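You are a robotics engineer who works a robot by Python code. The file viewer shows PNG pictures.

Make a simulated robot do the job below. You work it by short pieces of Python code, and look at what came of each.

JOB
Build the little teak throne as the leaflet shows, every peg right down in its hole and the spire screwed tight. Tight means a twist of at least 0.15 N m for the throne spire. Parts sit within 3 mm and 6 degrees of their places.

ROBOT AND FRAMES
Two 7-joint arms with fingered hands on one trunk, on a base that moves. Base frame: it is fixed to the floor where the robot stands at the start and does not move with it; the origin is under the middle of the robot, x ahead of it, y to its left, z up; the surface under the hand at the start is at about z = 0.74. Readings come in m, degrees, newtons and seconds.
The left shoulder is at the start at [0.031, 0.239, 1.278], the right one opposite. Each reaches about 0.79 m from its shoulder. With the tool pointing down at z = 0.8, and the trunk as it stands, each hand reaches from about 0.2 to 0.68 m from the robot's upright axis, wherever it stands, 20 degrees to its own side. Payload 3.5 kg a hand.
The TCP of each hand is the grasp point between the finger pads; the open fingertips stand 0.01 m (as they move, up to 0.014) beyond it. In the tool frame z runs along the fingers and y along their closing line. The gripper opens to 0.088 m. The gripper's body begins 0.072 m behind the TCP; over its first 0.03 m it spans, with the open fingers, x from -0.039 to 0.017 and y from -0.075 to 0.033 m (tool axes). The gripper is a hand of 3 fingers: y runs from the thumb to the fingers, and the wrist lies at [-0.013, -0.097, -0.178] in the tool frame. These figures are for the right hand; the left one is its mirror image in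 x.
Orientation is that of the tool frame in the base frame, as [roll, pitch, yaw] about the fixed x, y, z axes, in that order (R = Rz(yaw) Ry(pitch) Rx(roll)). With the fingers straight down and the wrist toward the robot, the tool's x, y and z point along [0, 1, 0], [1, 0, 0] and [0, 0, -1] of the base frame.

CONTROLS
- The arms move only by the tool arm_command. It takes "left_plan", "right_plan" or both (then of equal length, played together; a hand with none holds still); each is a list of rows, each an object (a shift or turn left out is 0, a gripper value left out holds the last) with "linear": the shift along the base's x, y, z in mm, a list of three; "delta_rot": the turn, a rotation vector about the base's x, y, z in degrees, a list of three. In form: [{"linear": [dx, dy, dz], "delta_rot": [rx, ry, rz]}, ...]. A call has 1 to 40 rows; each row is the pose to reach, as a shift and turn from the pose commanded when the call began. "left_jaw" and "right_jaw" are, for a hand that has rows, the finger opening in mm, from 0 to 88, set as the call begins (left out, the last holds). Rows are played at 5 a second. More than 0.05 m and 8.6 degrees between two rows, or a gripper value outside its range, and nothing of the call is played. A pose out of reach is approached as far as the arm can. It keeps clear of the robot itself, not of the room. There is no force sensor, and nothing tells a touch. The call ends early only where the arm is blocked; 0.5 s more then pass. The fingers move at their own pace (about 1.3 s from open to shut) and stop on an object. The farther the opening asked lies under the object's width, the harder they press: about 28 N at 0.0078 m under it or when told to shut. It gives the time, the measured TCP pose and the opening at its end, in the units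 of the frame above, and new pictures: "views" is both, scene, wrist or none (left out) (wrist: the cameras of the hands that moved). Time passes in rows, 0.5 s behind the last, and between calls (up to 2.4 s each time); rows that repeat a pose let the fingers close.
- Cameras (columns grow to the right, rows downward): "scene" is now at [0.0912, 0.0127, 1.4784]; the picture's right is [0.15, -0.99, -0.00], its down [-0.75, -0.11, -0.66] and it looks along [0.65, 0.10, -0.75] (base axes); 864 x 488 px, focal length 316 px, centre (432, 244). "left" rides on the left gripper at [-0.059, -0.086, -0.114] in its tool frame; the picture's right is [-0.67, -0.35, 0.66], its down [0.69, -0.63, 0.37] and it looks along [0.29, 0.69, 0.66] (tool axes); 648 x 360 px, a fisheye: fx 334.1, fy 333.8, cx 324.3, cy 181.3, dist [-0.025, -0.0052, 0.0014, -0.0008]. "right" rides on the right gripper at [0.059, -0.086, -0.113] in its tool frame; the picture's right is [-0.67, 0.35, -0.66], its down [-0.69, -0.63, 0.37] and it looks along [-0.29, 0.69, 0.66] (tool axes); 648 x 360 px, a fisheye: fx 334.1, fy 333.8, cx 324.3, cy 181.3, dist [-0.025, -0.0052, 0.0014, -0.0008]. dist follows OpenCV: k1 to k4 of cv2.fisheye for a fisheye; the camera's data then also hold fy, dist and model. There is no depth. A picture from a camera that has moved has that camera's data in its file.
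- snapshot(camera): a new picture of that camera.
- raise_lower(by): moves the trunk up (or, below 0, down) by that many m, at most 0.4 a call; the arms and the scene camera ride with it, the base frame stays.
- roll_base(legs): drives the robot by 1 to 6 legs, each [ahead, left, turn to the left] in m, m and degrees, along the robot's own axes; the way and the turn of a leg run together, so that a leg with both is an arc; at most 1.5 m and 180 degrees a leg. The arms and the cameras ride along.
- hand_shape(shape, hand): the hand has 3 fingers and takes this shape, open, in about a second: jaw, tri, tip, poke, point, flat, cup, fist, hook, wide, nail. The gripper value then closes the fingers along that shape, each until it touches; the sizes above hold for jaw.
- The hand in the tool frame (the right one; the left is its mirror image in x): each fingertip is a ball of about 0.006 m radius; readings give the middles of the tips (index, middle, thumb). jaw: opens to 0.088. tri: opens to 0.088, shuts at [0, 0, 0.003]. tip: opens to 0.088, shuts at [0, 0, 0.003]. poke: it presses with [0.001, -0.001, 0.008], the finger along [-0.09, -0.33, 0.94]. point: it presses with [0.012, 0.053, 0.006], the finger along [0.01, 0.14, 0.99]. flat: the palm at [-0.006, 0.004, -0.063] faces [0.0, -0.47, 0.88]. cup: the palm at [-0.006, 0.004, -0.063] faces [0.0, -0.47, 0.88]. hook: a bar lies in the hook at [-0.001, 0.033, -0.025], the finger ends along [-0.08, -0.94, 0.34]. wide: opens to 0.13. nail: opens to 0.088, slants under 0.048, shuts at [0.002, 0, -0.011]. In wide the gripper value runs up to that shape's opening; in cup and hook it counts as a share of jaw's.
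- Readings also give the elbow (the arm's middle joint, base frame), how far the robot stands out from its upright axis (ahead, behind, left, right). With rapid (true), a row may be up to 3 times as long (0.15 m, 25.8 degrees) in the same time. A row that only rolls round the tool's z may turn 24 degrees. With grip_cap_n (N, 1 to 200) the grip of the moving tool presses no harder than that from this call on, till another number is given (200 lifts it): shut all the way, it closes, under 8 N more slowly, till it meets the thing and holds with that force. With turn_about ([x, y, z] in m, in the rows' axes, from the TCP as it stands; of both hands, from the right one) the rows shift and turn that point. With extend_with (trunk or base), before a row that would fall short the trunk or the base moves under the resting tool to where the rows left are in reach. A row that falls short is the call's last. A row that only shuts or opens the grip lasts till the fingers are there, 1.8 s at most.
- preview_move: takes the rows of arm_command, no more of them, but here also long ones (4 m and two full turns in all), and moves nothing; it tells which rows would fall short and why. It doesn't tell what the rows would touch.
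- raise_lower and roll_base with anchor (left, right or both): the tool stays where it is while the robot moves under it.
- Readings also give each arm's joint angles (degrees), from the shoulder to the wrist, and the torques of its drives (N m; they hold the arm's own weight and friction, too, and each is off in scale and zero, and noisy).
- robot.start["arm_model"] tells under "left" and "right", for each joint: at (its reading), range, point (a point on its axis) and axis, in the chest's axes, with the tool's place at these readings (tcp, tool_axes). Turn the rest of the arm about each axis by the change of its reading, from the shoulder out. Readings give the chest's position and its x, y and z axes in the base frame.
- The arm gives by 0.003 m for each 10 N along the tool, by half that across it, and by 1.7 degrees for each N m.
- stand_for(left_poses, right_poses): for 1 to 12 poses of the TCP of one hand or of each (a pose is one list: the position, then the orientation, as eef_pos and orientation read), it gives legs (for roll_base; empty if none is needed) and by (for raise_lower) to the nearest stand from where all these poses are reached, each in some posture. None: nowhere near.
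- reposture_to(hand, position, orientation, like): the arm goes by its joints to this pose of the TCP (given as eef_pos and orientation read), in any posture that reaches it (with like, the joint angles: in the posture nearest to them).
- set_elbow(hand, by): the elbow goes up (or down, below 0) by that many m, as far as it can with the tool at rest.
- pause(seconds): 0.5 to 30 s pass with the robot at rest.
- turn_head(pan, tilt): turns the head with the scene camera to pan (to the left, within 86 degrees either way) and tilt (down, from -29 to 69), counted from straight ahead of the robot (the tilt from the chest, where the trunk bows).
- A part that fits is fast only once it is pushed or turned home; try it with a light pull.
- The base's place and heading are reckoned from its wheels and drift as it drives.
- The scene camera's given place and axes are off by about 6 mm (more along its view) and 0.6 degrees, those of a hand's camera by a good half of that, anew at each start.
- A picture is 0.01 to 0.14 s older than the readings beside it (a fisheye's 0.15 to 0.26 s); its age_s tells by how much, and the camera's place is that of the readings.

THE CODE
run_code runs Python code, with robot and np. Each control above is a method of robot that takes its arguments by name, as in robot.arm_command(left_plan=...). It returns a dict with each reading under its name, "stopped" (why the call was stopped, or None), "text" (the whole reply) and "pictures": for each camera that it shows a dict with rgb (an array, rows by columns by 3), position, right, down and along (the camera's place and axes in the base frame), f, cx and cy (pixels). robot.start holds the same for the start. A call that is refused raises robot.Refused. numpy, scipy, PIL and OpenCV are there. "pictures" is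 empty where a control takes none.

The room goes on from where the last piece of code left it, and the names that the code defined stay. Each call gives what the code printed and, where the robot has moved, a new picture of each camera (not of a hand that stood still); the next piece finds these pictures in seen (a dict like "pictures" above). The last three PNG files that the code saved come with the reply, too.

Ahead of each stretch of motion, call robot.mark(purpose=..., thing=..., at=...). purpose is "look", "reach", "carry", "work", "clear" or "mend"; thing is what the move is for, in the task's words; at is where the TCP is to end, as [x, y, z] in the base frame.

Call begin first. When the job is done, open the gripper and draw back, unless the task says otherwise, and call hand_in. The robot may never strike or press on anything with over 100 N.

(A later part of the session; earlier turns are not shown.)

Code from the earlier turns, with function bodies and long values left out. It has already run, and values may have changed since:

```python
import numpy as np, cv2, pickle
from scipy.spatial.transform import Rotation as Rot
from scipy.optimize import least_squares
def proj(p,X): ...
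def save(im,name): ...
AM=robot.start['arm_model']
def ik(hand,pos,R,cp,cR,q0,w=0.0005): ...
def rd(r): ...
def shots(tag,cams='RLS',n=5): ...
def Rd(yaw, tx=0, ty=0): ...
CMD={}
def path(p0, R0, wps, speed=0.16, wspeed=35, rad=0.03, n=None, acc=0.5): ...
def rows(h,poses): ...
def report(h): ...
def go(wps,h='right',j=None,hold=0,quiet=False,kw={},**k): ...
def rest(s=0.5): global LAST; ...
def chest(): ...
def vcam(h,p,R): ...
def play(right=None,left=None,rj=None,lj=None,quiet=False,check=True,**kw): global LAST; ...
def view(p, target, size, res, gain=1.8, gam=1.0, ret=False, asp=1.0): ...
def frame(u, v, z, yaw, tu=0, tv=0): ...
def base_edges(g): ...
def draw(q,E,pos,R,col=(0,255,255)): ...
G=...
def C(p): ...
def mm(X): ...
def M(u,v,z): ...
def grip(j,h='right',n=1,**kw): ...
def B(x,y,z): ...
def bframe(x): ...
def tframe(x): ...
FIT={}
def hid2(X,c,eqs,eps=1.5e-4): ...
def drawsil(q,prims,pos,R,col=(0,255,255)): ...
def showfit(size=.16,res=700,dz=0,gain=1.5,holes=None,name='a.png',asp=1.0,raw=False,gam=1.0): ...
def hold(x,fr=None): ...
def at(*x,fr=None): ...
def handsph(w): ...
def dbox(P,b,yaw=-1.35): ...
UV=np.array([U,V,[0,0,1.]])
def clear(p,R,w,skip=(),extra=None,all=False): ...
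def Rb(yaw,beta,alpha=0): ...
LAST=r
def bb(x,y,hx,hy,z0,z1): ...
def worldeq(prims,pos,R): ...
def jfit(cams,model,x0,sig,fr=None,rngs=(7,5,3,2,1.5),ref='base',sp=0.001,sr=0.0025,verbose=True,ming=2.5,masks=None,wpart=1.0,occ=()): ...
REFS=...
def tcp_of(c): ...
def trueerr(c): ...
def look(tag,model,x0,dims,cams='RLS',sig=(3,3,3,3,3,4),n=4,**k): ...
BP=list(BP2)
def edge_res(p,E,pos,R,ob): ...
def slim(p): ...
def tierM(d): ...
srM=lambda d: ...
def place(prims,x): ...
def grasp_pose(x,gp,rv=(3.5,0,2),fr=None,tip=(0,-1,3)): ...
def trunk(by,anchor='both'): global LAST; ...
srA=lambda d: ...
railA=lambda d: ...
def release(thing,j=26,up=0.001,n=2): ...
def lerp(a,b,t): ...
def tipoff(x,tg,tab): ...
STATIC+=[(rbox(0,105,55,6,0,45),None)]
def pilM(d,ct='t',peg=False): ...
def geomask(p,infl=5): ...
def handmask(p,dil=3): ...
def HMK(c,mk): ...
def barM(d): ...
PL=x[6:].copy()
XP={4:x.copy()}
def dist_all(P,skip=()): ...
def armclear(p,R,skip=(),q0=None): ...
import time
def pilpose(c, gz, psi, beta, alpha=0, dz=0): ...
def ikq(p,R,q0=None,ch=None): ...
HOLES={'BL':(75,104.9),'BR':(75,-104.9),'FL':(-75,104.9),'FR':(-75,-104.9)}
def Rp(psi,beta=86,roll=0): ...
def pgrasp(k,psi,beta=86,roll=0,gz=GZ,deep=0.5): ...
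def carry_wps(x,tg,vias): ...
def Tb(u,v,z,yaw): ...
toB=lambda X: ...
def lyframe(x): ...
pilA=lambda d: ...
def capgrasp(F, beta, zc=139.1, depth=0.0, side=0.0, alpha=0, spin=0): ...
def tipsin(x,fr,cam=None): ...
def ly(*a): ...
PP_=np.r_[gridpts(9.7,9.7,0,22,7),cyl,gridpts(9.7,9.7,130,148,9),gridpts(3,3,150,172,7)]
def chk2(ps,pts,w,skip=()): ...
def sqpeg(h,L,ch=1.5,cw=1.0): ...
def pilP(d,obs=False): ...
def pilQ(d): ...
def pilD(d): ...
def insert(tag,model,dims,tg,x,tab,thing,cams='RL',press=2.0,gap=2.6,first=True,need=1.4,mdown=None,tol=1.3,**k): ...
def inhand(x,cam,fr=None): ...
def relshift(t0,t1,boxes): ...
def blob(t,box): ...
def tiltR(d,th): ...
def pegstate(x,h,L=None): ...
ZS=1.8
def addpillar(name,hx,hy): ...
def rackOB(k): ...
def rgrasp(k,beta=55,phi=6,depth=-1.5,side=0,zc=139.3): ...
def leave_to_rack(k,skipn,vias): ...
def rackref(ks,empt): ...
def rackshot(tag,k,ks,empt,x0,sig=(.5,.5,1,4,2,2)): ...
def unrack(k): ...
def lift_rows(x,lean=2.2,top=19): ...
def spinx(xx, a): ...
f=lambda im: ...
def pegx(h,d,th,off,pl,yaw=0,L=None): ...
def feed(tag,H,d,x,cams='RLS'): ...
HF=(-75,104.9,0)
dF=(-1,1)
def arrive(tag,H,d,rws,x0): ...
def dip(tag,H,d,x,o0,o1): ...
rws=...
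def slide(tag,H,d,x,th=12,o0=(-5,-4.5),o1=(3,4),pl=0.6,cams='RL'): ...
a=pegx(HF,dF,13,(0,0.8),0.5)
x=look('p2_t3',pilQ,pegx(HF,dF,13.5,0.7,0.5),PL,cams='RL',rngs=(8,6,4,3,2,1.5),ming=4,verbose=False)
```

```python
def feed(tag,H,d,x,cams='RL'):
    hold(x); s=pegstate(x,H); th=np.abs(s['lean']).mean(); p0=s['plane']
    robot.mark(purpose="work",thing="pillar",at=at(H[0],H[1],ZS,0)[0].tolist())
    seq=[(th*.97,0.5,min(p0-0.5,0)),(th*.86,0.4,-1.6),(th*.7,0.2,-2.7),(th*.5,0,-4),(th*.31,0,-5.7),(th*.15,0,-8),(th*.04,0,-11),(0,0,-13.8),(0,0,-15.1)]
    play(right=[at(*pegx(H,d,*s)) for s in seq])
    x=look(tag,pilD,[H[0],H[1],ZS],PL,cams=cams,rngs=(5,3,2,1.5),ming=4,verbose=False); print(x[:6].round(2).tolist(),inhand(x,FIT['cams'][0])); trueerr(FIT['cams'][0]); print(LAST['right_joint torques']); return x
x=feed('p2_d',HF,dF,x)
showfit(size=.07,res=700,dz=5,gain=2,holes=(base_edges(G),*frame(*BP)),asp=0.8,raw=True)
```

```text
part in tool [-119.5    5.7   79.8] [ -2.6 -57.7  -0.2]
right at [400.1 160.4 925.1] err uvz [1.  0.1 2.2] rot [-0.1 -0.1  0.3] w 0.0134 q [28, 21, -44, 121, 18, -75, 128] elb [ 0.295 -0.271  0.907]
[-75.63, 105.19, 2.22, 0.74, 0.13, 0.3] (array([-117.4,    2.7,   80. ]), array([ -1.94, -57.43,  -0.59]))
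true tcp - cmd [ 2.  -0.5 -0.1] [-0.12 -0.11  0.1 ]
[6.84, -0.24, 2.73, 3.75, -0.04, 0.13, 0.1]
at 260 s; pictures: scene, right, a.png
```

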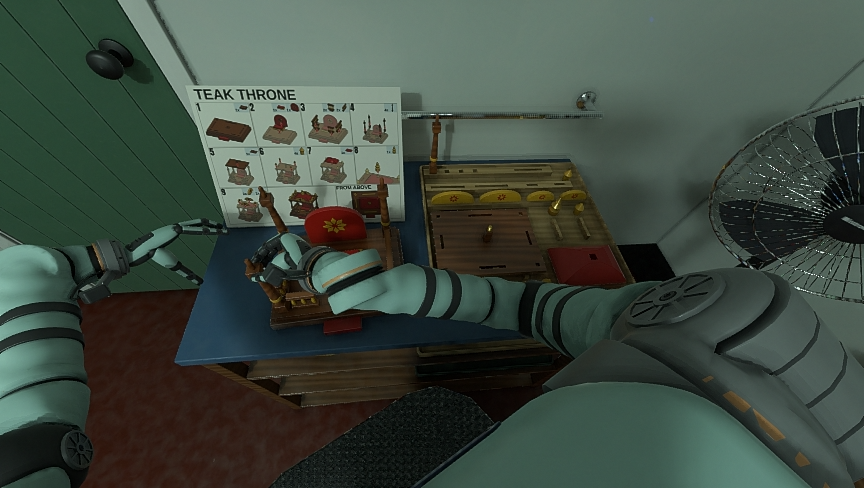

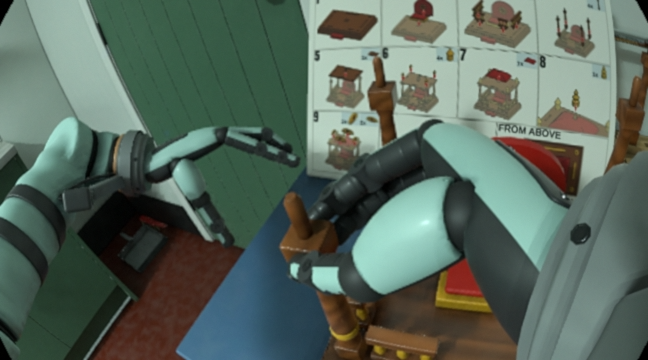

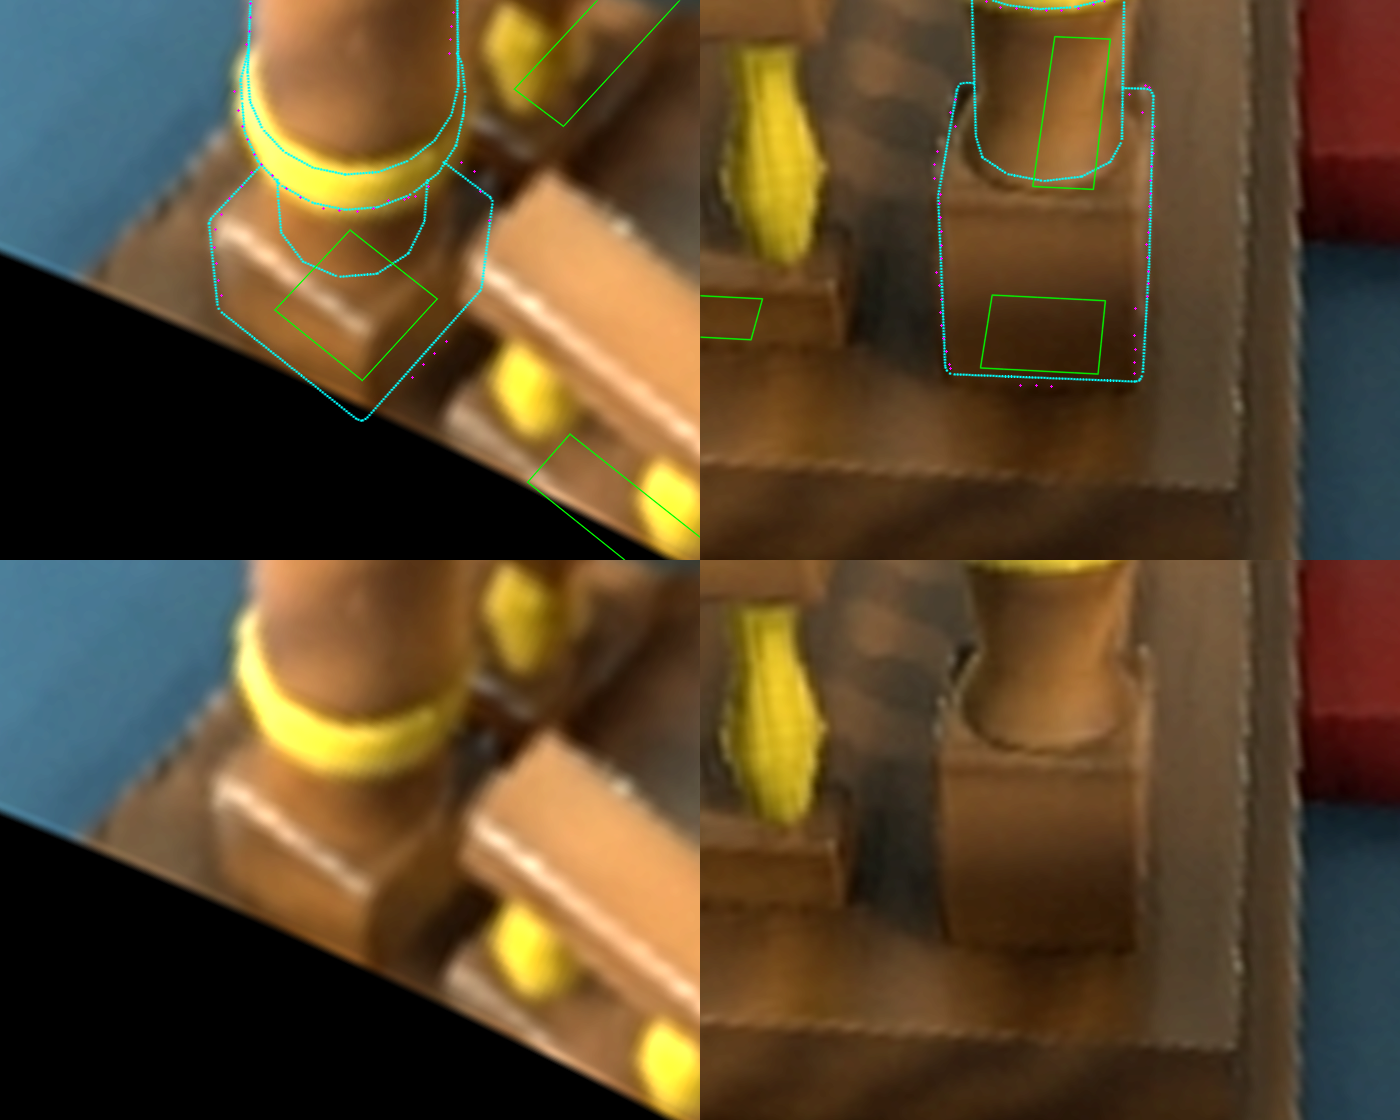

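```python
cp0,cR0=chest(); print(mm(cp0),robot.start['chest position'],robot.start['chest axes'])
fw=np.array([np.cos(np.radians(47.3)),np.sin(np.radians(47.3)),0])
def chest_at(dz):
    # dz: trunk height relative to the start (now -0.1)
    k=np.clip(-dz/0.1,0,3); pitch=-1.9+8.5*k
    return np.array([0.0251,-0.0509,1.2752+dz*1.014])+fw*(-0.0188+0.024*k), Rot.from_euler('z',47.3,degrees=True).as_matrix()@Rot.from_euler('y',pitch,degrees=True).as_matrix()
print(chest_at(-0.1)[0],cp0)
LO,HI=np.array(AM['right']['range']).T
def reachq(p,R,dz,h='right',q0s=([30,30,-20,90,60,-80,50.],[20,20,0,100,20,-90,110.])):
    best=None
    for q0 in q0s:
        q,ep,er,pts=ik(h,p,R,*chest_at(dz),np.array(q0),w=0.001); lo,hi=np.array(AM[h]['range']).T
        m=min((q-lo).min(),(hi-q).min())
        if best is None or (ep+er*0.003,-m)<(best[0]-1e-4,best[1]): best=(ep+er*0.003,-m,q)
        if ep<2e-4 and m>6: break
    return ('%3d'%(-best[1]) if best[0]<5e-4 else 'x%2d'%min(99,best[0]*1000))
tests={'FRpil lean':(capgrasp(bframe(pegx((-75,-104.9,0),(-1,-1),12,0,5)),48)),'FRpil hi':capgrasp(bframe([-75,-104.9,75,0,0,0]),48),
 'rack1':rgrasp(1,48,4,0)}
for y in (0,90):
    tests['roofpick%d'%y]=(M(534,-269,790),Rd(y-1.4)); tests['roofplace%d'%y]=(M(480,64,995),Rd(y+2.75)); tests['domepick%d'%y]=(M(468,-490,775),Rd(y))
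for y in (-40,0,60,120,150): tests['spire%d'%y]=(M(480,64,1005),Rd(y))
for hn in HOLES:
    for y in (0,45,90): tests['fin%s%d'%(hn,y)]=(B(*HOLES[hn],185),Rd(y))
for nm,(u_,v_) in dict(f1=(418,-332),f3=(621,-540),f4=(744,-555),sp=(627,-474.6)).items(): tests['pick'+nm]=(M(u_,v_,772),Rd(-25))
for nm,(u_,v_) in dict(c1=(662,-209),c2=(659,-333),c3=(656,-442),c4=(654,-533)).items(): tests['pick'+nm]=(M(u_,v_,788),Rd(0))
t0=time.time()
for k,(p,R) in tests.items(): print('%-14s'%k,[reachq(p,R,dz) for dz in (-0.1,-0.05,0,0.08)])
print(time.time()-t0)
```

```text
[   5.9  -55.7 1174. ] [-0.0188, -0.0005, 1.2752] [[0.9995, 0.0, -0.0328], [0.0, 1.0, -0.0002], [0.0328, 0.0002, 0.9995]]
[ 0.02862643 -0.04707844  1.1738    ] [ 0.027  -0.0491  1.174 ]
FRpil lean     ['x16', '  9', ' 21', ' 38']
FRpil hi       ['x53', 'x12', '  8', ' 22']
rack1          [' 15', '  8', 'x 4', 'x50']
roofpick0      [' 27', ' 38', ' 50', ' 52']
roofplace0     [' 21', ' 10', ' 18', ' 26']
domepick0      [' 37', ' 36', ' 37', ' 50']
roofpick90     [' 55', ' 60', ' 56', ' 27']
roofplace90    [' 39', ' 44', ' 49', ' 45']
domepick90     [' 35', ' 45', ' 30', 'x37']
spire-40       ['x42', 'x11', '  2', '  5']
spire0         [' 17', '  2', ' 15', ' 24']
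spire60        [' 28', ' 32', ' 39', ' 46']
spire120       [' 40', ' 47', ' 44', ' 39']
spire150       [' 18', ' 26', ' 25', ' 31']
finBL0         [' 17', ' 24', ' 22', ' 18']
finBL45        [' 38', ' 35', ' 33', ' 29']
finBL90        [' 39', ' 35', ' 30', ' 20']
finBR0         [' 20', ' 33', ' 39', ' 41']
finBR45        [' 31', ' 36', ' 44', ' 54']
finBR90        [' 47', ' 53', ' 54', ' 49']
finFL0         ['  4', '  2', '  6', ' 11']
finFL45        [' 23', ' 28', ' 28', ' 28']
finFL90        [' 39', ' 40', ' 37', ' 34']
finFR0         ['  2', ' 10', ' 17', ' 27']
finFR45        ['x 5', '  6', ' 13', ' 24']
finFR90        [' 12', ' 17', ' 25', ' 35']
pickf1         [' 13', ' 24', ' 36', ' 46']
pickf3         [' 64', ' 55', ' 34', 'x39']
pickf4         ['x22', 'x55', 'x92', 'x99']
picksp         [' 64', ' 65', ' 48', 'x18']
pickc1         [' 56', ' 60', ' 56', '  9']
pickc2         [' 59', ' 70', ' 54', 'x 3']
pickc3         [' 69', ' 59', ' 40', 'x29']
pickc4         [' 54', ' 38', 'x13', 'x65']
54.12137269973755
at 260 s; pictures: none, as the robot has not moved
```

```python
addpillar('FL',-75,104.9)
pL,RL=CMD['left']; c0=vcam('left',pL,RL); print('cam now',mm(c0['position']),(UV@c0['along']).round(2))
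pts=np.array([B(sx*92,sy*122,z) for sx in(-1,1) for sy in(-1,1) for z in(155,195)]+[B(0,0,260),B(-75,-105,0),B(75,105,60),B(-75,105,90)])
def lpose(cam,rv):
    R=Rot.from_rotvec(UV.T@np.array(rv),degrees=True).as_matrix()@RL
    return M(*cam)-R@np.array([-0.059,-0.086,-0.113]),R
qL=np.array(LAST['left_joint angles'])
def lcost(cam,rv):
    p,R=lpose(cam,rv); q=proj(vcam('left',p,R),pts)
    lo=np.where(q[:,1]>110,np.where(q[:,1]>260,420,335),120)
    return np.r_[np.maximum(lo-q[:,0],0),np.maximum(q[:,0]-615,0),np.maximum(25-q[:,1],0),np.maximum(q[:,1]-335,0),np.array(rv)*0.1]
for cam in [(470,350,1070),(470,380,1090),(480,330,1100),(450,360,1110),(500,360,1060)]:
    s=least_squares(lambda rv:lcost(cam,rv),[0.,0,0]); p,R=lpose(cam,s.x)
    out=[]
    for dz in(-0.15,-0.05):
        q,ep,er,P=ik('left',p,R,*chest_at(dz),qL,w=0.001); out.append((np.round(q).astype(int).tolist(),round(ep*1000,1)))
    S=handsph(88); Pq=(p*1000+(S[:,:3]*[-1,1,1])@R.T)@UV.T; D={k:round((d-S[:,3]).min()) for k,d in dist_all(Pq,['lefthand']).items()}
    print(cam,s.x.round(),round(s.cost),'tcp',mm(p),out,sorted(D.items(),key=lambda a:a[1])[:2],'vmin',Pq[:,1].min().round())
```

```text
cam now [376.4 349.3 933.6] [ 0.76 -0.49 -0.42]
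(470, 350, 1070) [  5.  -8. -31.] 6 tcp [543.1 243.7 986.3] [([93, 14, 31, 11, 93, -126, -27], np.float64(8.3)), ([76, 10, 17, 11, 95, -109, -45], np.float64(28.7))] [('GBL', 51), ('PBL', 69)] vmin 201.0
(470, 380, 1090) [  4.   2. -23.] 3 tcp [543.4 286.2 992.7] [([93, 19, 27, 11, 94, -124, -17], np.float64(12.8)), ([76, 13, 25, 11, 86, -108, -34], np.float64(32.1))] [('GBL', 84), ('PBL', 95)] vmin 246.0
(480, 330, 1100) [ 11.  -3. -33.] 10 tcp [ 545.9  232.4 1001.1] [([97, 13, 25, 11, 93, -127, -23], np.float64(9.3)), ([79, 10, 6, 11, 99, -109, -41], np.float64(27.0))] [('GBL', 55), ('PBL', 74)] vmin 187.0
(450, 360, 1110) [  6.   1. -19.] 2 tcp [ 531.5  274.8 1011.3] [([87, 19, 11, 26, 113, -126, -5], np.float64(0.0)), ([78, 13, 22, 11, 88, -109, -32], np.float64(15.2))] [('GBL', 87), ('PBL', 102)] vmin 236.0
(500, 360, 1060) [ -5.  22. -22.] 5 tcp [537.2 259.6 949.6] [([89, 14, 35, 11, 86, -127, 0], np.float64(25.2)), ([72, 11, 20, 11, 88, -108, -17], np.float64(48.3))] [('PBL', 42), ('GBL', 43)] vmin 221.0
at 260 s; pictures: none, as the robot has not moved
```

```python
eqs=worldeq(STATIC,*frame(*BP))
tp=np.array([B(-75+a,-104.9+b,z) for a in(-6,0,6) for b in(-6,0,6) for z in(0.5,8,25,55)])
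for cam in [(200,300,1060),(240,340,1060),(280,370,1070),(330,390,1080),(230,370,1090),(200,260,1080)]:
    s=least_squares(lambda rv:lcost(cam,rv),[0.,0,0]); p,R=lpose(cam,s.x)
    out=[]
    for dz in(-0.15,-0.05):
        q,ep,er,P=ik('left',p,R,*chest_at(dz),qL,w=0.001); out.append((np.round(q).astype(int).tolist(),round(ep*1000,1)))
    S=handsph(88); Pq=(p*1000+(S[:,:3]*[-1,1,1])@R.T)@UV.T; dr=(dbox(Pq,bb(0,0,92,122,148,230))-S[:,3]).min()
    print(cam,s.x.round(),round(s.cost),'tcp',mm(p),out,'roof clear',round(dr),'vis',(~hid2(tp,M(*cam),eqs)).reshape(9,4).mean(0).round(1))
```

```text
(200, 300, 1060) [ 2. -9. 18.] 2 tcp [334.8 277.3 989.5] [([26, 25, 15, 127, 105, -98, 31], np.float64(0.0)), ([12, 10, 15, 113, 98, -98, 7], np.float64(0.0))] roof clear 78 vis [0.7 0.7 0.7 1. ]
(240, 340, 1060) [ 1. -5. 11.] 1 tcp [366.6 301.  981.9] [([33, 30, 12, 111, 113, -98, 24], np.float64(0.0)), ([21, 16, 12, 98, 106, -100, 4], np.float64(0.0))] roof clear 96 vis [0.6 0.6 0.6 1. ]
(280, 370, 1070) [ 0. -2.  5.] 0 tcp [396.4 315.9 985.3] [([42, 34, 7, 97, 121, -102, 20], np.float64(0.0)), ([31, 20, 9, 82, 112, -105, 2], np.float64(0.0))] roof clear 105 vis [0.3 0.3 0.3 1. ]
(330, 390, 1080) [0. 0. 0.] 0 tcp [438.6 326.7 991.4] [([53, 32, 4, 80, 124, -108, 16], np.float64(0.0)), ([43, 20, 9, 63, 113, -110, -3], np.float64(0.0))] roof clear 110 vis [0.3 0.3 0.3 1. ]
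(230, 370, 1090) [ 1. -4.  7.] 0 tcp [ 351.2  322.4 1008.2] [([35, 40, 11, 108, 124, -99, 24], np.float64(0.0)), ([24, 25, 11, 96, 116, -103, 8], np.float64(0.0))] roof clear 116 vis [0.6 0.6 0.6 1. ]
(200, 260, 1080) [  9. -17.  19.] 4 tcp [ 342.6  251.1 1023.3] [([30, 20, 14, 135, 96, -102, 34], np.float64(0.0)), ([12, 3, 13, 123, 89, -99, 5], np.float64(0.0))] roof clear 62 vis [0.8 0.8 0.8 1. ]
at 260 s; pictures: none, as the robot has not moved
```

```python
c,Rc=CMD['right']
robot.mark(purpose="clear",thing="pillar",at=(c-Rc[:,2]*0.035+[0,0,0.05]).tolist())
play(right=[(c+[0,0,0.001],Rc)]*2+path(c+[0,0,0.001],Rc,[(c-Rc[:,2]*0.035,Rc)],speed=0.08),rj=26,check=False)
r=robot.raise_lower(by=0.05); LAST=r; print(r['stopped'],r['chest position'],r['chest axes'],r['trunk travel left (down, up)'])
for h in('right','left'): report(h)
print(chest_at(-0.05))
```

```text
right at [402.1 129.5 942.7] err uvz [ 0.3 -1.3  1.1] rot [-0.1 -0.1  0.3] w 0.0247 q [26, 25, -41, 127, 23, -78, 127] elb [ 0.297 -0.296  0.912]
None [0.0181, -0.0598, 1.2252] [[0.677, 0.7329, -0.0672], [-0.7346, 0.6785, -0.0007], [0.0451, 0.0498, 0.9977]] [-0.3, 0.154]
right at [402.5 132.3 991.9] err uvz [ 0.7  1.4 50.3] rot [-0.2 -0.1  0.2] w 0.024 q [8, -4, -22, 123, 24, -78, 88] elb [ 0.158 -0.214  0.929]
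left at [485.6 287.6 893.9] err uvz [ 0.6  1.6 48.9] rot [-0.3  0.1 -0.4] w 0.0879 q [54, 13, 13, 33, 100, -96, -31] elb [0.159 0.311 1.056]
(array([ 0.02048851, -0.05589742,  1.2245    ]), array([[ 0.67758933, -0.7349146 ,  0.02780708],
       [ 0.73429653,  0.67815967,  0.03013425],
       [-0.04100374,  0.        ,  0.99915899]]))
at 262 s; pictures: scene, right, left
```

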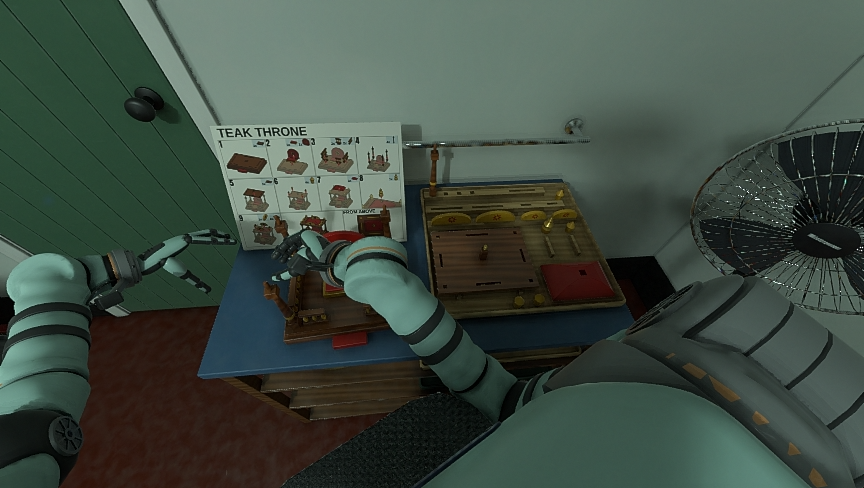

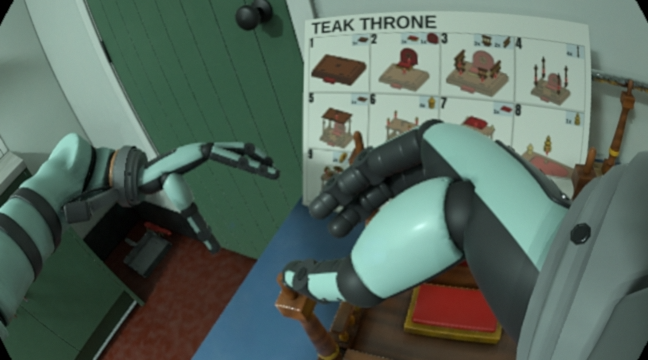

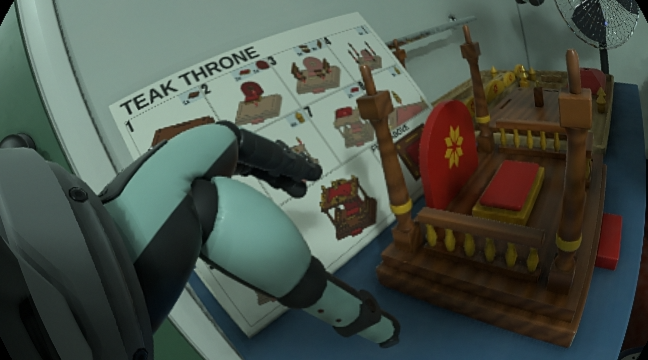

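```python
for h in('right','left'): CMD[h]=(CMD[h][0]+[0,0,0.05],CMD[h][1])
cam=(225,325,1075); s=least_squares(lambda rv:lcost(cam,rv),[0.,0,0]); pL2,RL2=lpose(cam,s.x); print(s.x.round(),mm(pL2))
pg,Rg=rgrasp(1,48,4,-0.5,zc=139.6); c,Rc=CMD['right']
wps=[(M(500,-10,1000),Rb(-25,52)),(M(620,-130,985),Rb(-60,50)),(pg-Rg[:,2]*0.06,Rg),(pg-Rg[:,2]*0.025,Rg)]
ps=path(c,Rc,wps,speed=0.18,wspeed=38,rad=0.03); print([clear(p,R,26) for p,R in ps[::2]],len(ps))
pl=path(*CMD['left'],[(pL2,RL2)],n=len(ps))
t=robot.preview_move(right_plan=rows('right',ps+[(pg,Rg)]),left_plan=rows('left',pl+pl[-1:]))['text']; print(t[:400])
if 'short' not in t:
    robot.mark(purpose="reach",thing="pillar",at=pg.tolist())
    play(right=ps,left=pl)
    rest(); o=shots('p1_pre','RLS',4); cR_=C(o['R'])
    REFS['rack']=lambda: rackref([1],[2,3,4])
    jfit([cR_],None,np.zeros(6),[0]*6,ref='rack',sp=0.002,sr=0.004,rngs=(7,5,3,2,1.5)); cc=FIT['cams'][0]; e=trueerr(cc)
    v=view(cc,M(775,-190,860),0.22,900,gain=1.5,ret=True)
    r_=REFS['rack'](); drawsil(v,r_[0][1],*r_[0][2]); draw(v,r_[1][1],*r_[1][2],col=(0,255,0)); save(v['rgb'],'a.png')
```

```text
[ 1. -7. 13.] [354.3 290.7 999.2]
[(np.float64(46.71034025416008), 'GFL'), (np.float64(91.55410211641076), 'GFL'), (np.float64(59.390918513541735), 'GBR'), (np.float64(29.824673078588987), 'GBR'), (np.float64(43.95100742430659), 'GBR'), (np.float64(88.77359597120716), 'GBR'), (np.float64(64.45491934664864), 'peg1'), (np.float64(17.370323200970304), 'peg1')] 16
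every row is in reach
left fingertips at the last pose, as now bent (base frame): [[0.258, 0.407, 1.021], [0.26, 0.42, 1.015], [0.17, 0.399, 0.976]]
right fingertips at the last pose, as now bent (base frame): [[0.797, 0.127, 0.908], [0.787, 0.122, 0.897], [0.777, 0.159, 0.905]]
right at [ 759.2 -173.   923.6] err uvz [1.9 0.7 1. ] rot [-0.1  0.3 -0.2] w 0.024 q [44, 12, 6, 59, -17, -92, 159] elb [ 0.351 -0.203  1.018]
left at [ 354.2  290.3 1000.2] err uvz [-0.1 -0.4  1. ] rot [ 0.1 -0.2 -0.5] w 0.0879 q [21, 17, 13, 105, 105, -100, 8] elb [0.004 0.301 0.96 ]
   right [0.7 0.1 3.3 2.1 1.3 0.5]  [(152, 0.25), (12, 0.53)]
true tcp - cmd [ 1.6 -3.  -0.9] [-0.03  0.21 -0.22]
at 267 s; pictures: scene, right, left, a.png
```

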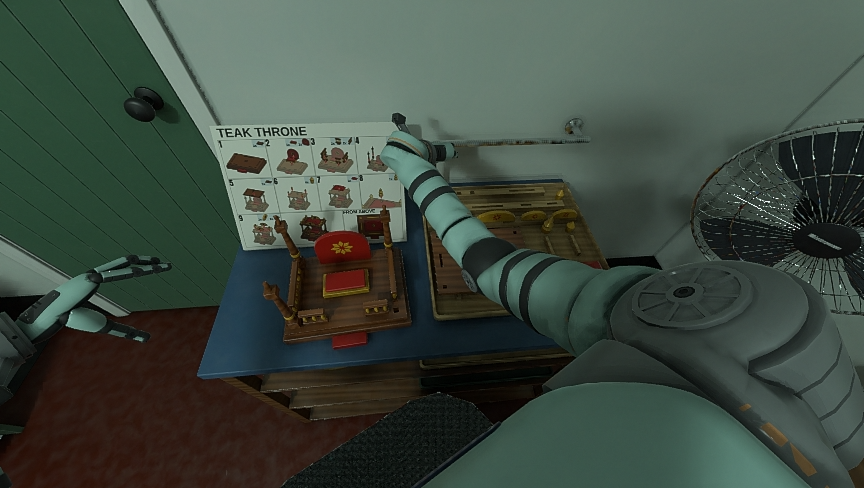

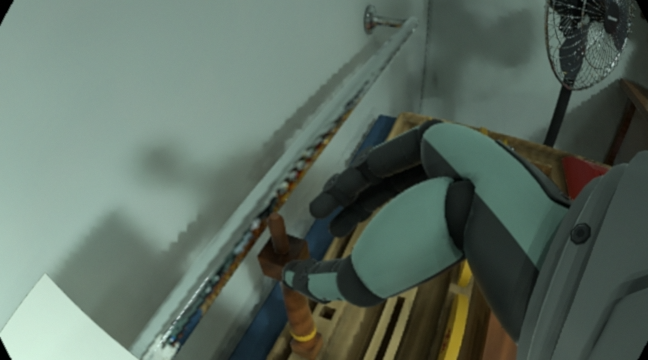

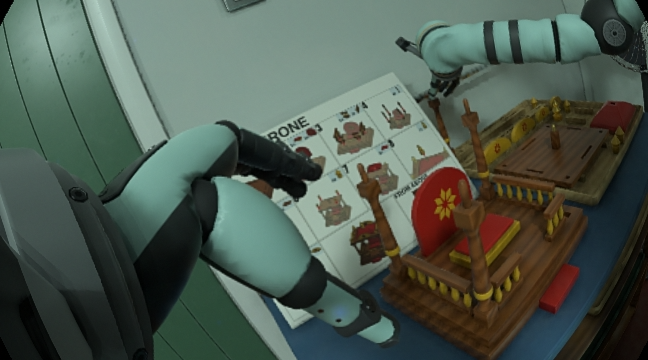

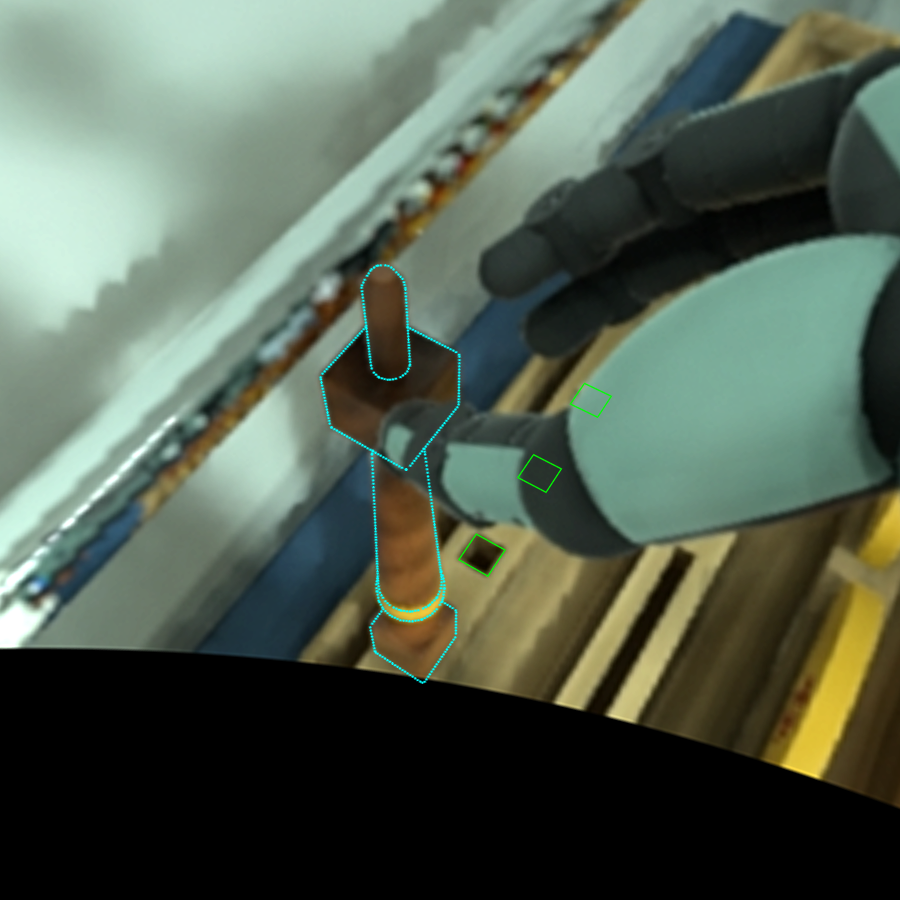

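```python
e=M(1.6,-1.2,-0.3)
robot.mark(purpose="reach",thing="pillar",at=pg.tolist())
go([(pg-e,Rg)],speed=0.045)
grip(0,grip_cap_n=200)
rest(); o=shots('p1_g','RS',4)
REFS['rack']=lambda: rackref([],[2,3,4])[1:]
x=jfit([C(o['R'])],pilM,XP[1],[.4,.4,.4,4,1,1]+[0]*12,fr=tframe,ref='rack',sp=0.002,sr=0.004,rngs=(8,5,3,2,1.5)); cc=FIT['cams'][0]; trueerr(cc); tipsin(x,tframe,cc); print(inhand(x,cc,tframe))
showfit(size=.16,res=800,dz=120,gain=1.8,raw=False,asp=1.0)
unrack(1)
x[3]=1.5; x[4:6]=0; hold(x,tframe); rw=lift_rows(x,lean=2.4); chk2(rw,PP_,17)
xq=x.copy(); xq[3]-=90; hold(xq,tframe)
HR=(-75,-104.9,0); dR=(-1,-1)
wps=[Tb(750,-173,806,-87),Tb(690,-168,846,-78),Tb(580,-135,850,-45),at(*pegx(HR,dR,6,(-50,45),40)),at(*pegx(HR,dR,11,(-6,14),17)),at(*pegx(HR,dR,12,(-2,0),10)),at(*pegx(HR,dR,12,(-2,-1),5))]
ps=path(*rw[-1],wps,speed=0.15,wspeed=36,rad=0.02); chk2(ps,PP_,17); print(len(ps))
print(robot.preview_move(right_plan=rows('right',rw+ps+[at(*pegx(HR,dR,12,(5,5),0)),at(*pegx(HR,dR,6,0,-4)),at(*pegx(HR,dR,0,0,-15))]))['text'][:400])
```

```text
right at [ 775.8 -171.4  907.3] err uvz [1.6 0.3 1.2] rot [-0.1  0.3 -0.1] w 0.024 q [48, 14, 5, 48, -18, -86, 162] elb [ 0.365 -0.197  1.038]
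right at [ 776.7 -172.7  908.4] err uvz [ 2.5 -1.   2.3] rot [-0.1  0.3 -0.1] w 0.0125 q [48, 14, 5, 48, -18, -86, 162] elb [ 0.365 -0.199  1.034]
fit [777.18, -172.86, 762.96, 1.29, 0.02, -0.11, 9.72, 22.12, 42.09, 49.18, 9.65, 9.0, 5.77, 130.46, 147.75, 9.63, 3.73, 171.71] 
 sd [0.29, 0.32, 0.38, 1.3, 0.32, 0.23, 0.0, 0.0, 0.0, 0.0, 0.0, 0.0, 0.0, 0.0, 0.0, 0.0, 0.0, 0.0]
   right [-0.4  1.4  3.6  0.4  0.6  1. ] (120, 0.33) [(14, 0.62)]
true tcp - cmd [ 1.6 -3.1 -1.6] [ 0.21  0.25 -0.11]
tips in part frame [[4.3, -14.5, 141.9], [-4.0, -14.8, 132.7], [1.0, 11.0, 140.4]]
(array([-103.8,   -1.3,   96.2]), array([ 36.59, -37.67, -83.27]))
part in tool [-104.4    1.3   98. ] [ 37.  -37.8 -83.2]
[ 772.3 -171.7  907.1] [('bar', 5.7)] [('tray', -6.1), ('bar', 5.7)]
[ 769.5 -171.8  909. ] [('bar', 6.9)] [('tray', -4.2), ('bar', 5.9)]
[ 768.  -171.8  912.4] [('bar', 6.2)] [('tray', -0.8), ('bar', 5.1)]
[ 768.1 -171.8  917.9] [('bar', 4.2)] [('bar', 3.6), ('tray', 4.7)]
[ 767.2 -171.8  924.9] [('bar', 5.0)] [('bar', 4.4), ('tray', 11.7)]
part in tool [-104.4    1.3   98. ] [ -0.5 -48.    1. ]
[ 762.7 -171.9  930.3] [('bar', 10.7)] [('bar', 9.0), ('tray', 17.1)]
[ 749.7 -171.7  944.4] [('bar', 28.4)] [('bar', 22.6), ('tray', 31.2)]
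[ 727.1 -170.4  962.4] [('bar', 56.6)] [('bar', 48.2), ('tray', 49.2)]
[ 702.2 -168.5  978.9] [('leaflet', 80.7)] [('crest1', 38.4), ('tray', 65.7)]
[ 677.7 -164.6  988.8] [('leaflet', 98.2)] [('crest1', 30.8), ('leaflet', 65.2)]
[ 653.6 -158.   990.4] [('leaflet', 114.5)] [('crest1', 31.2), ('leaflet', 61.5)]
[ 629.7 -151.2  991.3] [('GBR', 105.4)] [('crest1', 38.5), ('roof', 64.1)]
[ 605.7 -144.4  992.1] [('GBR', 94.2)] [('crest1', 56.6), ('roof', 65.0)]
[ 582.1 -137.8  992.7] [('GBR', 86.2)] [('roof', 65.7), ('PBR', 76.9)]
[ 561.1 -132.9  991.1] [('GBR', 81.4)] [('roof', 64.9), ('PBR', 68.5)]
[ 541.4 -128.8  988.5] [('GBR', 81.5)] [('PBR', 62.0), ('roof', 63.9)]
[ 521.6 -124.7  985.9] [('GBR', 84.8)] [('PBR', 60.2), ('railR', 61.2)]
[ 501.8 -120.6  983.3] [('GBR', 85.0)] [('railR', 53.8), ('base', 58.8)]
[ 482.1 -116.4  980.7] [('GBR', 89.9)] [('railR', 46.4), ('base', 52.5)]
[ 462.3 -112.3  978.1] [('GBR', 99.2)] [('railR', 39.0), ('base', 46.8)]
[ 441.1 -107.6  973.1] [('PBR', 109.8)] [('railR', 30.1), ('base', 39.5)]
[ 415.9 -101.4  961.4] [('PBR', 122.3)] [('railR', 16.5), ('base', 27.3)]
[391.9 -93.4 948.7] [('railR', 120.3)] [('railR', 3.4), ('base', 16.0)]
[379.9 -84.6 940.1] [('railR', 112.4)] [('base', 8.7), ('railR', 10.7)]
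[378.6 -81.8 935.2] [('railR', 107.6)] [('base', 4.0), ('railFR', 8.6)]
20
every row is in reach
right fingertips at the last pose, as now bent (base frame): [[0.405, 0.124, 0.924], [0.409, 0.116, 0.915], [0.383, 0.11, 0.921]]
at 269 s; pictures: scene, right, a.png
```

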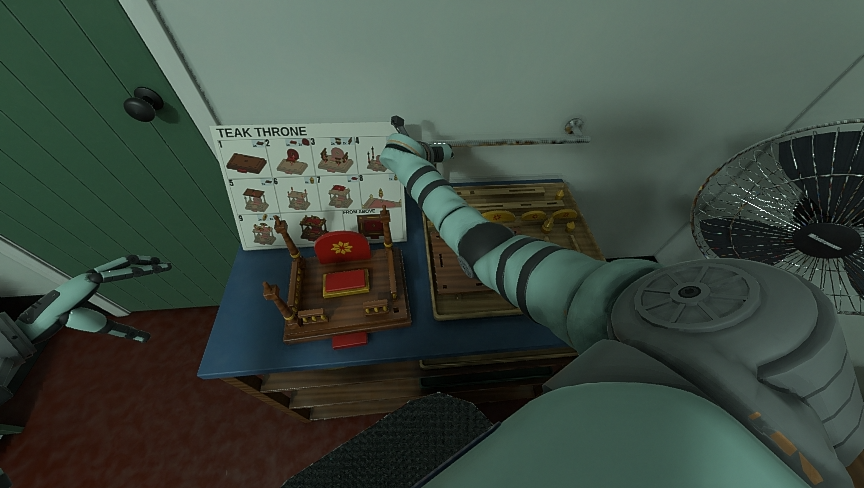

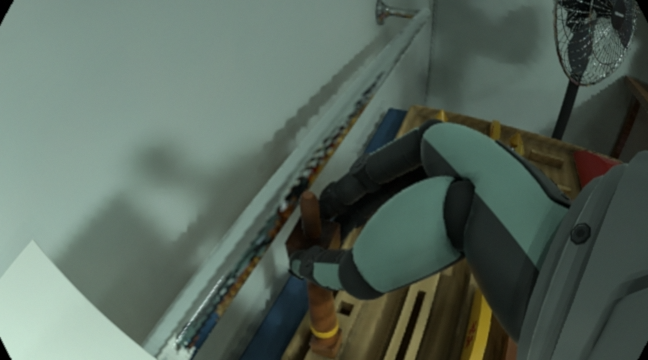

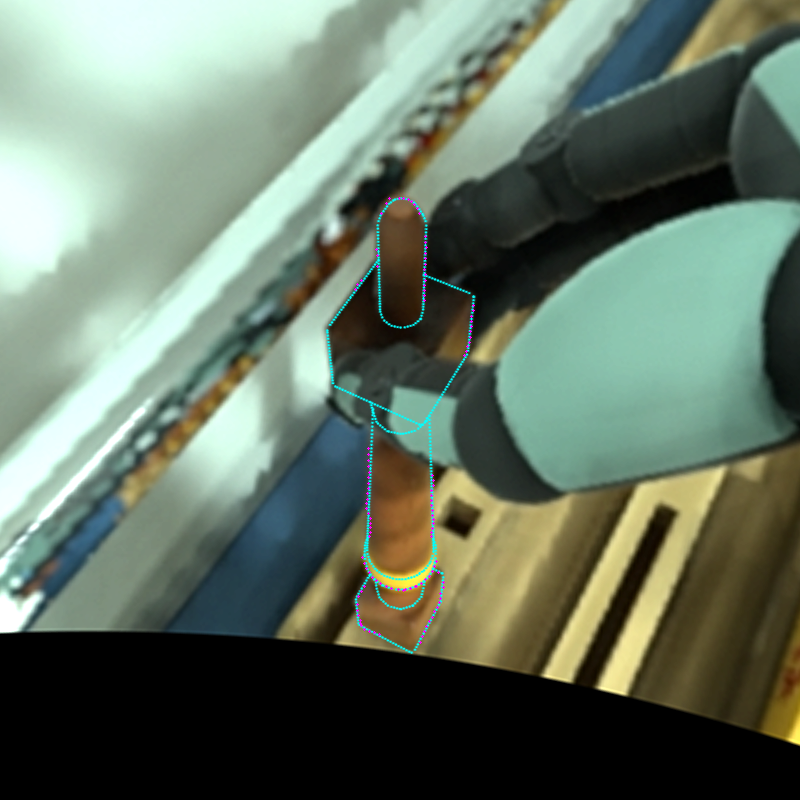

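```python
wps=[Tb(750,-173,806,-87),Tb(690,-168,846,-78),Tb(570,-138,850,-45),at(*pegx(HR,dR,6,(-30,50),36)),at(*pegx(HR,dR,11,(1,16),17)),at(*pegx(HR,dR,12,(0,1),10)),at(*pegx(HR,dR,12,(-1,0),5.5))]
ps=path(*rw[-1],wps,speed=0.15,wspeed=36,rad=0.02); chk2(ps[-7:],PP_,17)
robot.mark(purpose="carry",thing="pillar",at=at(-75,-104.9,ZS,0)[0].tolist())
x,xm=arrive('p1_h',HR,dR,rw+ps,pegx(HR,dR,12,(-1,0),5.5))
```

```text
[ 478.7 -123.9  978.3] [('GBR', 97.5)] [('railR', 54.0), ('base', 55.8)]
[ 457.  -120.1  974.6] [('PBR', 107.4)] [('railR', 46.7), ('base', 48.2)]
[ 435.2 -116.3  970.8] [('PBR', 119.6)] [('railR', 39.3), ('base', 40.9)]
[ 411.6 -109.2  962. ] [('PBR', 130.0)] [('railR', 26.6), ('base', 28.8)]
[387.9 -98.2 948.7] [('railR', 122.7)] [('railR', 11.0), ('base', 15.6)]
[377.5 -86.8 939.9] [('railR', 113.6)] [('base', 8.4), ('railR', 13.6)]
[377.6 -82.8 935.3] [('railR', 108.3)] [('base', 4.0), ('railFR', 9.6)]
right at [378.2 -84.5 937.4] err uvz [ 0.6 -1.6  2.1] rot [-0.2  0.  -0. ] w 0.0108 q [-26, 34, -14, 135, 26, -24, 71] elb [ 0.076 -0.46   0.995]
fit [-82.3, -113.01, 19.46, -2.35, 10.73, -9.72, 9.72, 22.12, 42.09, 49.18, 9.65, 9.0, 5.77, 130.46, 147.75, 9.63, 3.73, 171.71] 
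 sd [0.26, 0.26, 0.31, 0.95, 0.2, 0.22, 0.0, 0.0, 0.0, 0.0, 0.0, 0.0, 0.0, 0.0, 0.0, 0.0, 0.0, 0.0]
   right [ 0.4  1.   1.   1.4  0.6 -0.7] (128, 0.35) [(59, 0.15), (657, 0.24)]
   left [ 0.5  0.2  0.  -1.2  0.4 -0.8] (86, 0.33) [(137, 0.08), (744, 0.24)]
   scene [ 0.7 -0.2 -0.1  0.1 -0.4 -0.9] (39, 0.37) [(107, 0.15), (447, 0.23)]
rest {'tip': [-4.59, -5.32], 'plane': 6.16, 'lean': [-10.0, -10.3], 'yaw': -2.3} (array([-107.1,   -4.4,   95.6]), array([  0.63, -49.38,   3.22]))
true tcp - cmd [ 0.7 -0.9  1.3] [-0.24  0.11  0.02]
tips in part frame [[13.4, 3.7, 145.1], [13.3, -5.1, 135.2], [-12.8, -0.9, 142.1]]
end of move {'tip': [-4.33, -6.95], 'plane': 6.33, 'lean': [-9.4, -9.9], 'yaw': -2.5} (array([-108.5,   -4.5,   97.1]), array([  1.25, -49.75,   3.67]))
at 275 s; pictures: scene, right, a.png
```

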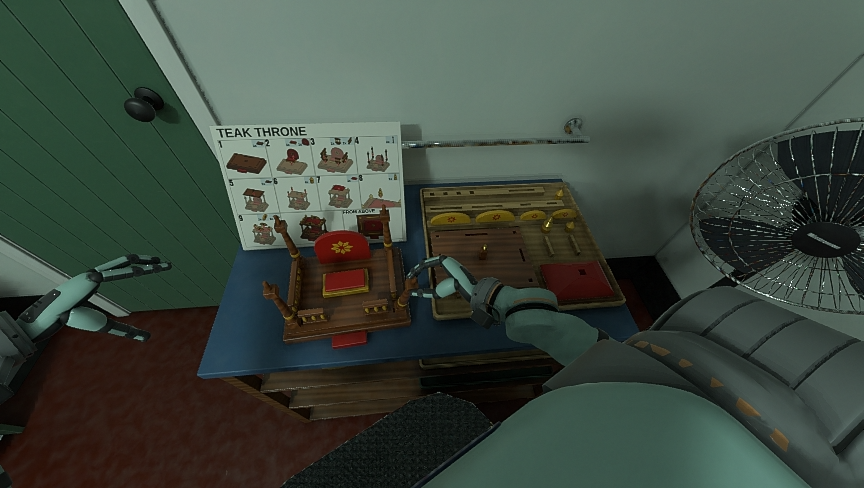

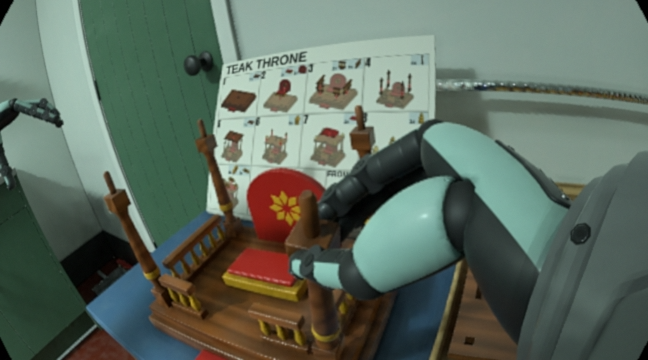

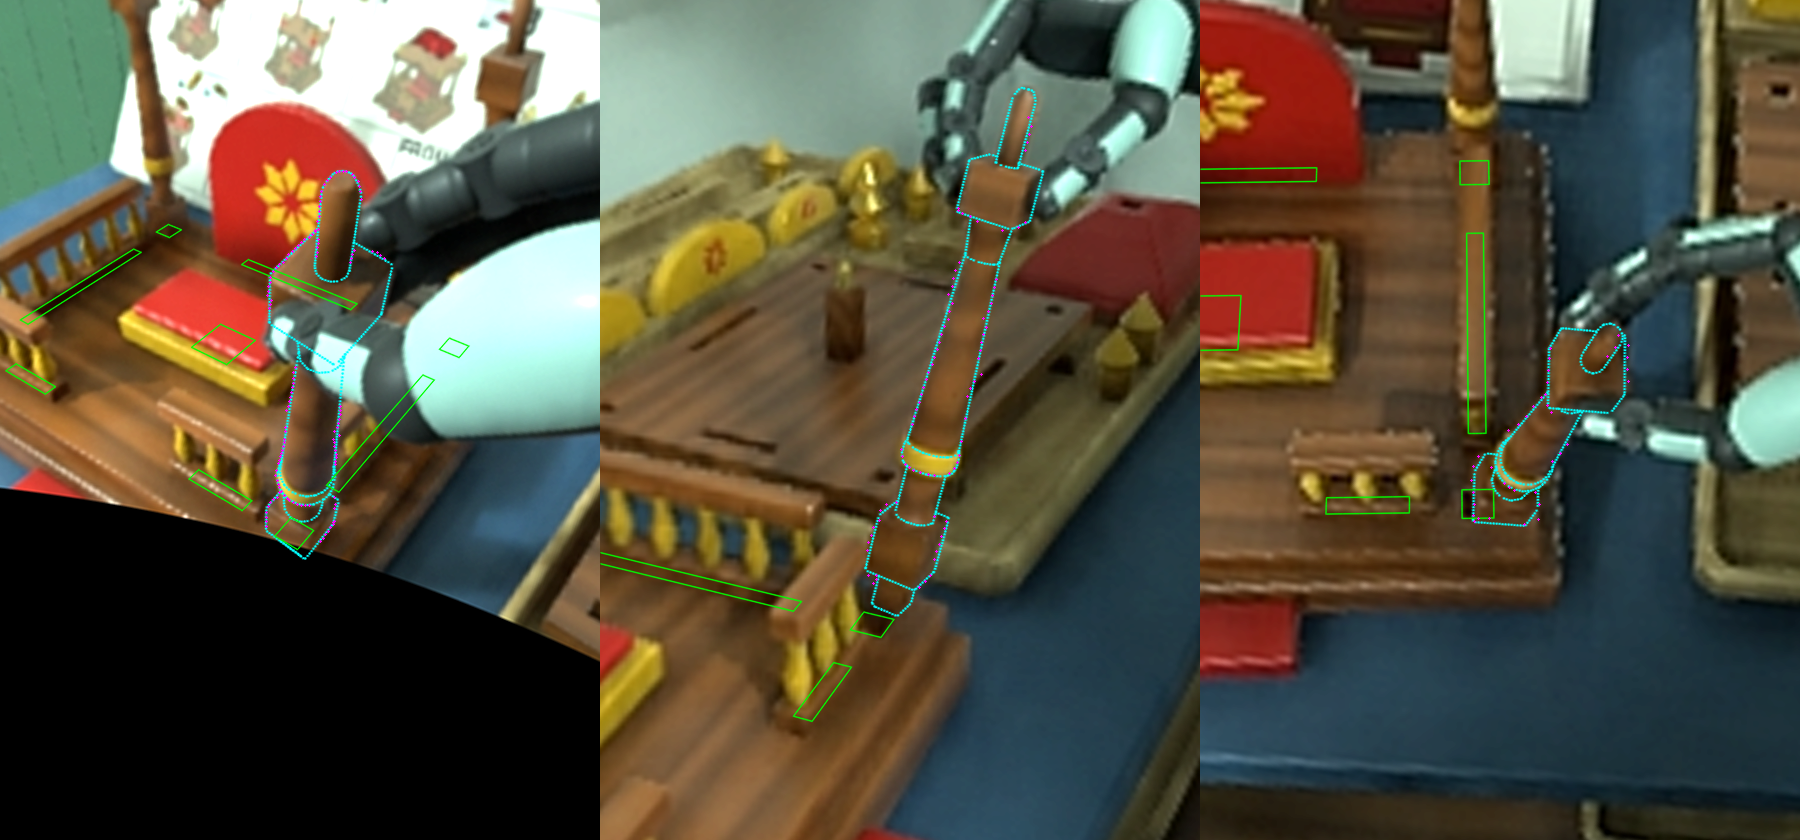

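```python
hold(x); a=pegx(HR,dR,12,(-3,-3),3.2)
r=play(right=[at(*lerp(x[:6],a,0.3)),at(*lerp(x[:6],a,0.75)),at(*a),at(*pegx(HR,dR,12,(-3,-3),2.4))],views='both')
pm={k:dict(v,cam=k,rd=rd(r)) for k,v in r['pictures'].items()}
x=look('p1_h2',pilQ,pegx(HR,dR,12,(-3,-3),2.4),PL,cams='RLS',rngs=(7,5,3,2,1.5),ming=4,verbose=False); print('rest',pegstate(x,HR),inhand(x,FIT['cams'][0])); trueerr(FIT['cams'][0]); print(LAST['right_joint torques'])
showfit(size=.07,res=600,dz=0,gain=2.2,holes=(base_edges(G),*frame(*BP)),asp=1.0,raw=True)
xm=jfit([C(pm[c]) for c in ('right','scene')],pilQ,x,[4,4,1,2,3,3]+[0]*12,sp=0.0015,sr=0.003,rngs=(7,5,3,2,1.5),ming=4,verbose=False); print('end of move',pegstate(xm,HR),inhand(xm,FIT['cams'][0]))
```

```text
part in tool [-107.    -3.9   93.8] [  0.8 -49.6   3.2]
right at [380.8 -78.3 934.8] err uvz [0.9 0.4 2.1] rot [-0.3  0.5  0. ] w 0.0108 q [-24, 35, -15, 133, 25, -19, 69] elb [ 0.087 -0.464  0.998]
rest {'tip': [3.16, 2.43], 'plane': 2.23, 'lean': [-11.7, -11.8], 'yaw': -1.4} (array([-107.2,   -4.5,   95.1]), array([  0.53, -49.51,   3.21]))
true tcp - cmd [ 1.6 -1.   1. ] [-0.21  0.41 -0.1 ]
[0.06, 3.35, 2.44, 5.13, 0.0, 0.54, 0.09]
end of move {'tip': [3.09, 0.46], 'plane': 2.08, 'lean': [-11.4, -11.4], 'yaw': -2.0} (array([-107.7,   -4.6,   95.6]), array([  0.56, -49.63,   3.89]))
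at 276 s; pictures: scene, right, a.png
```

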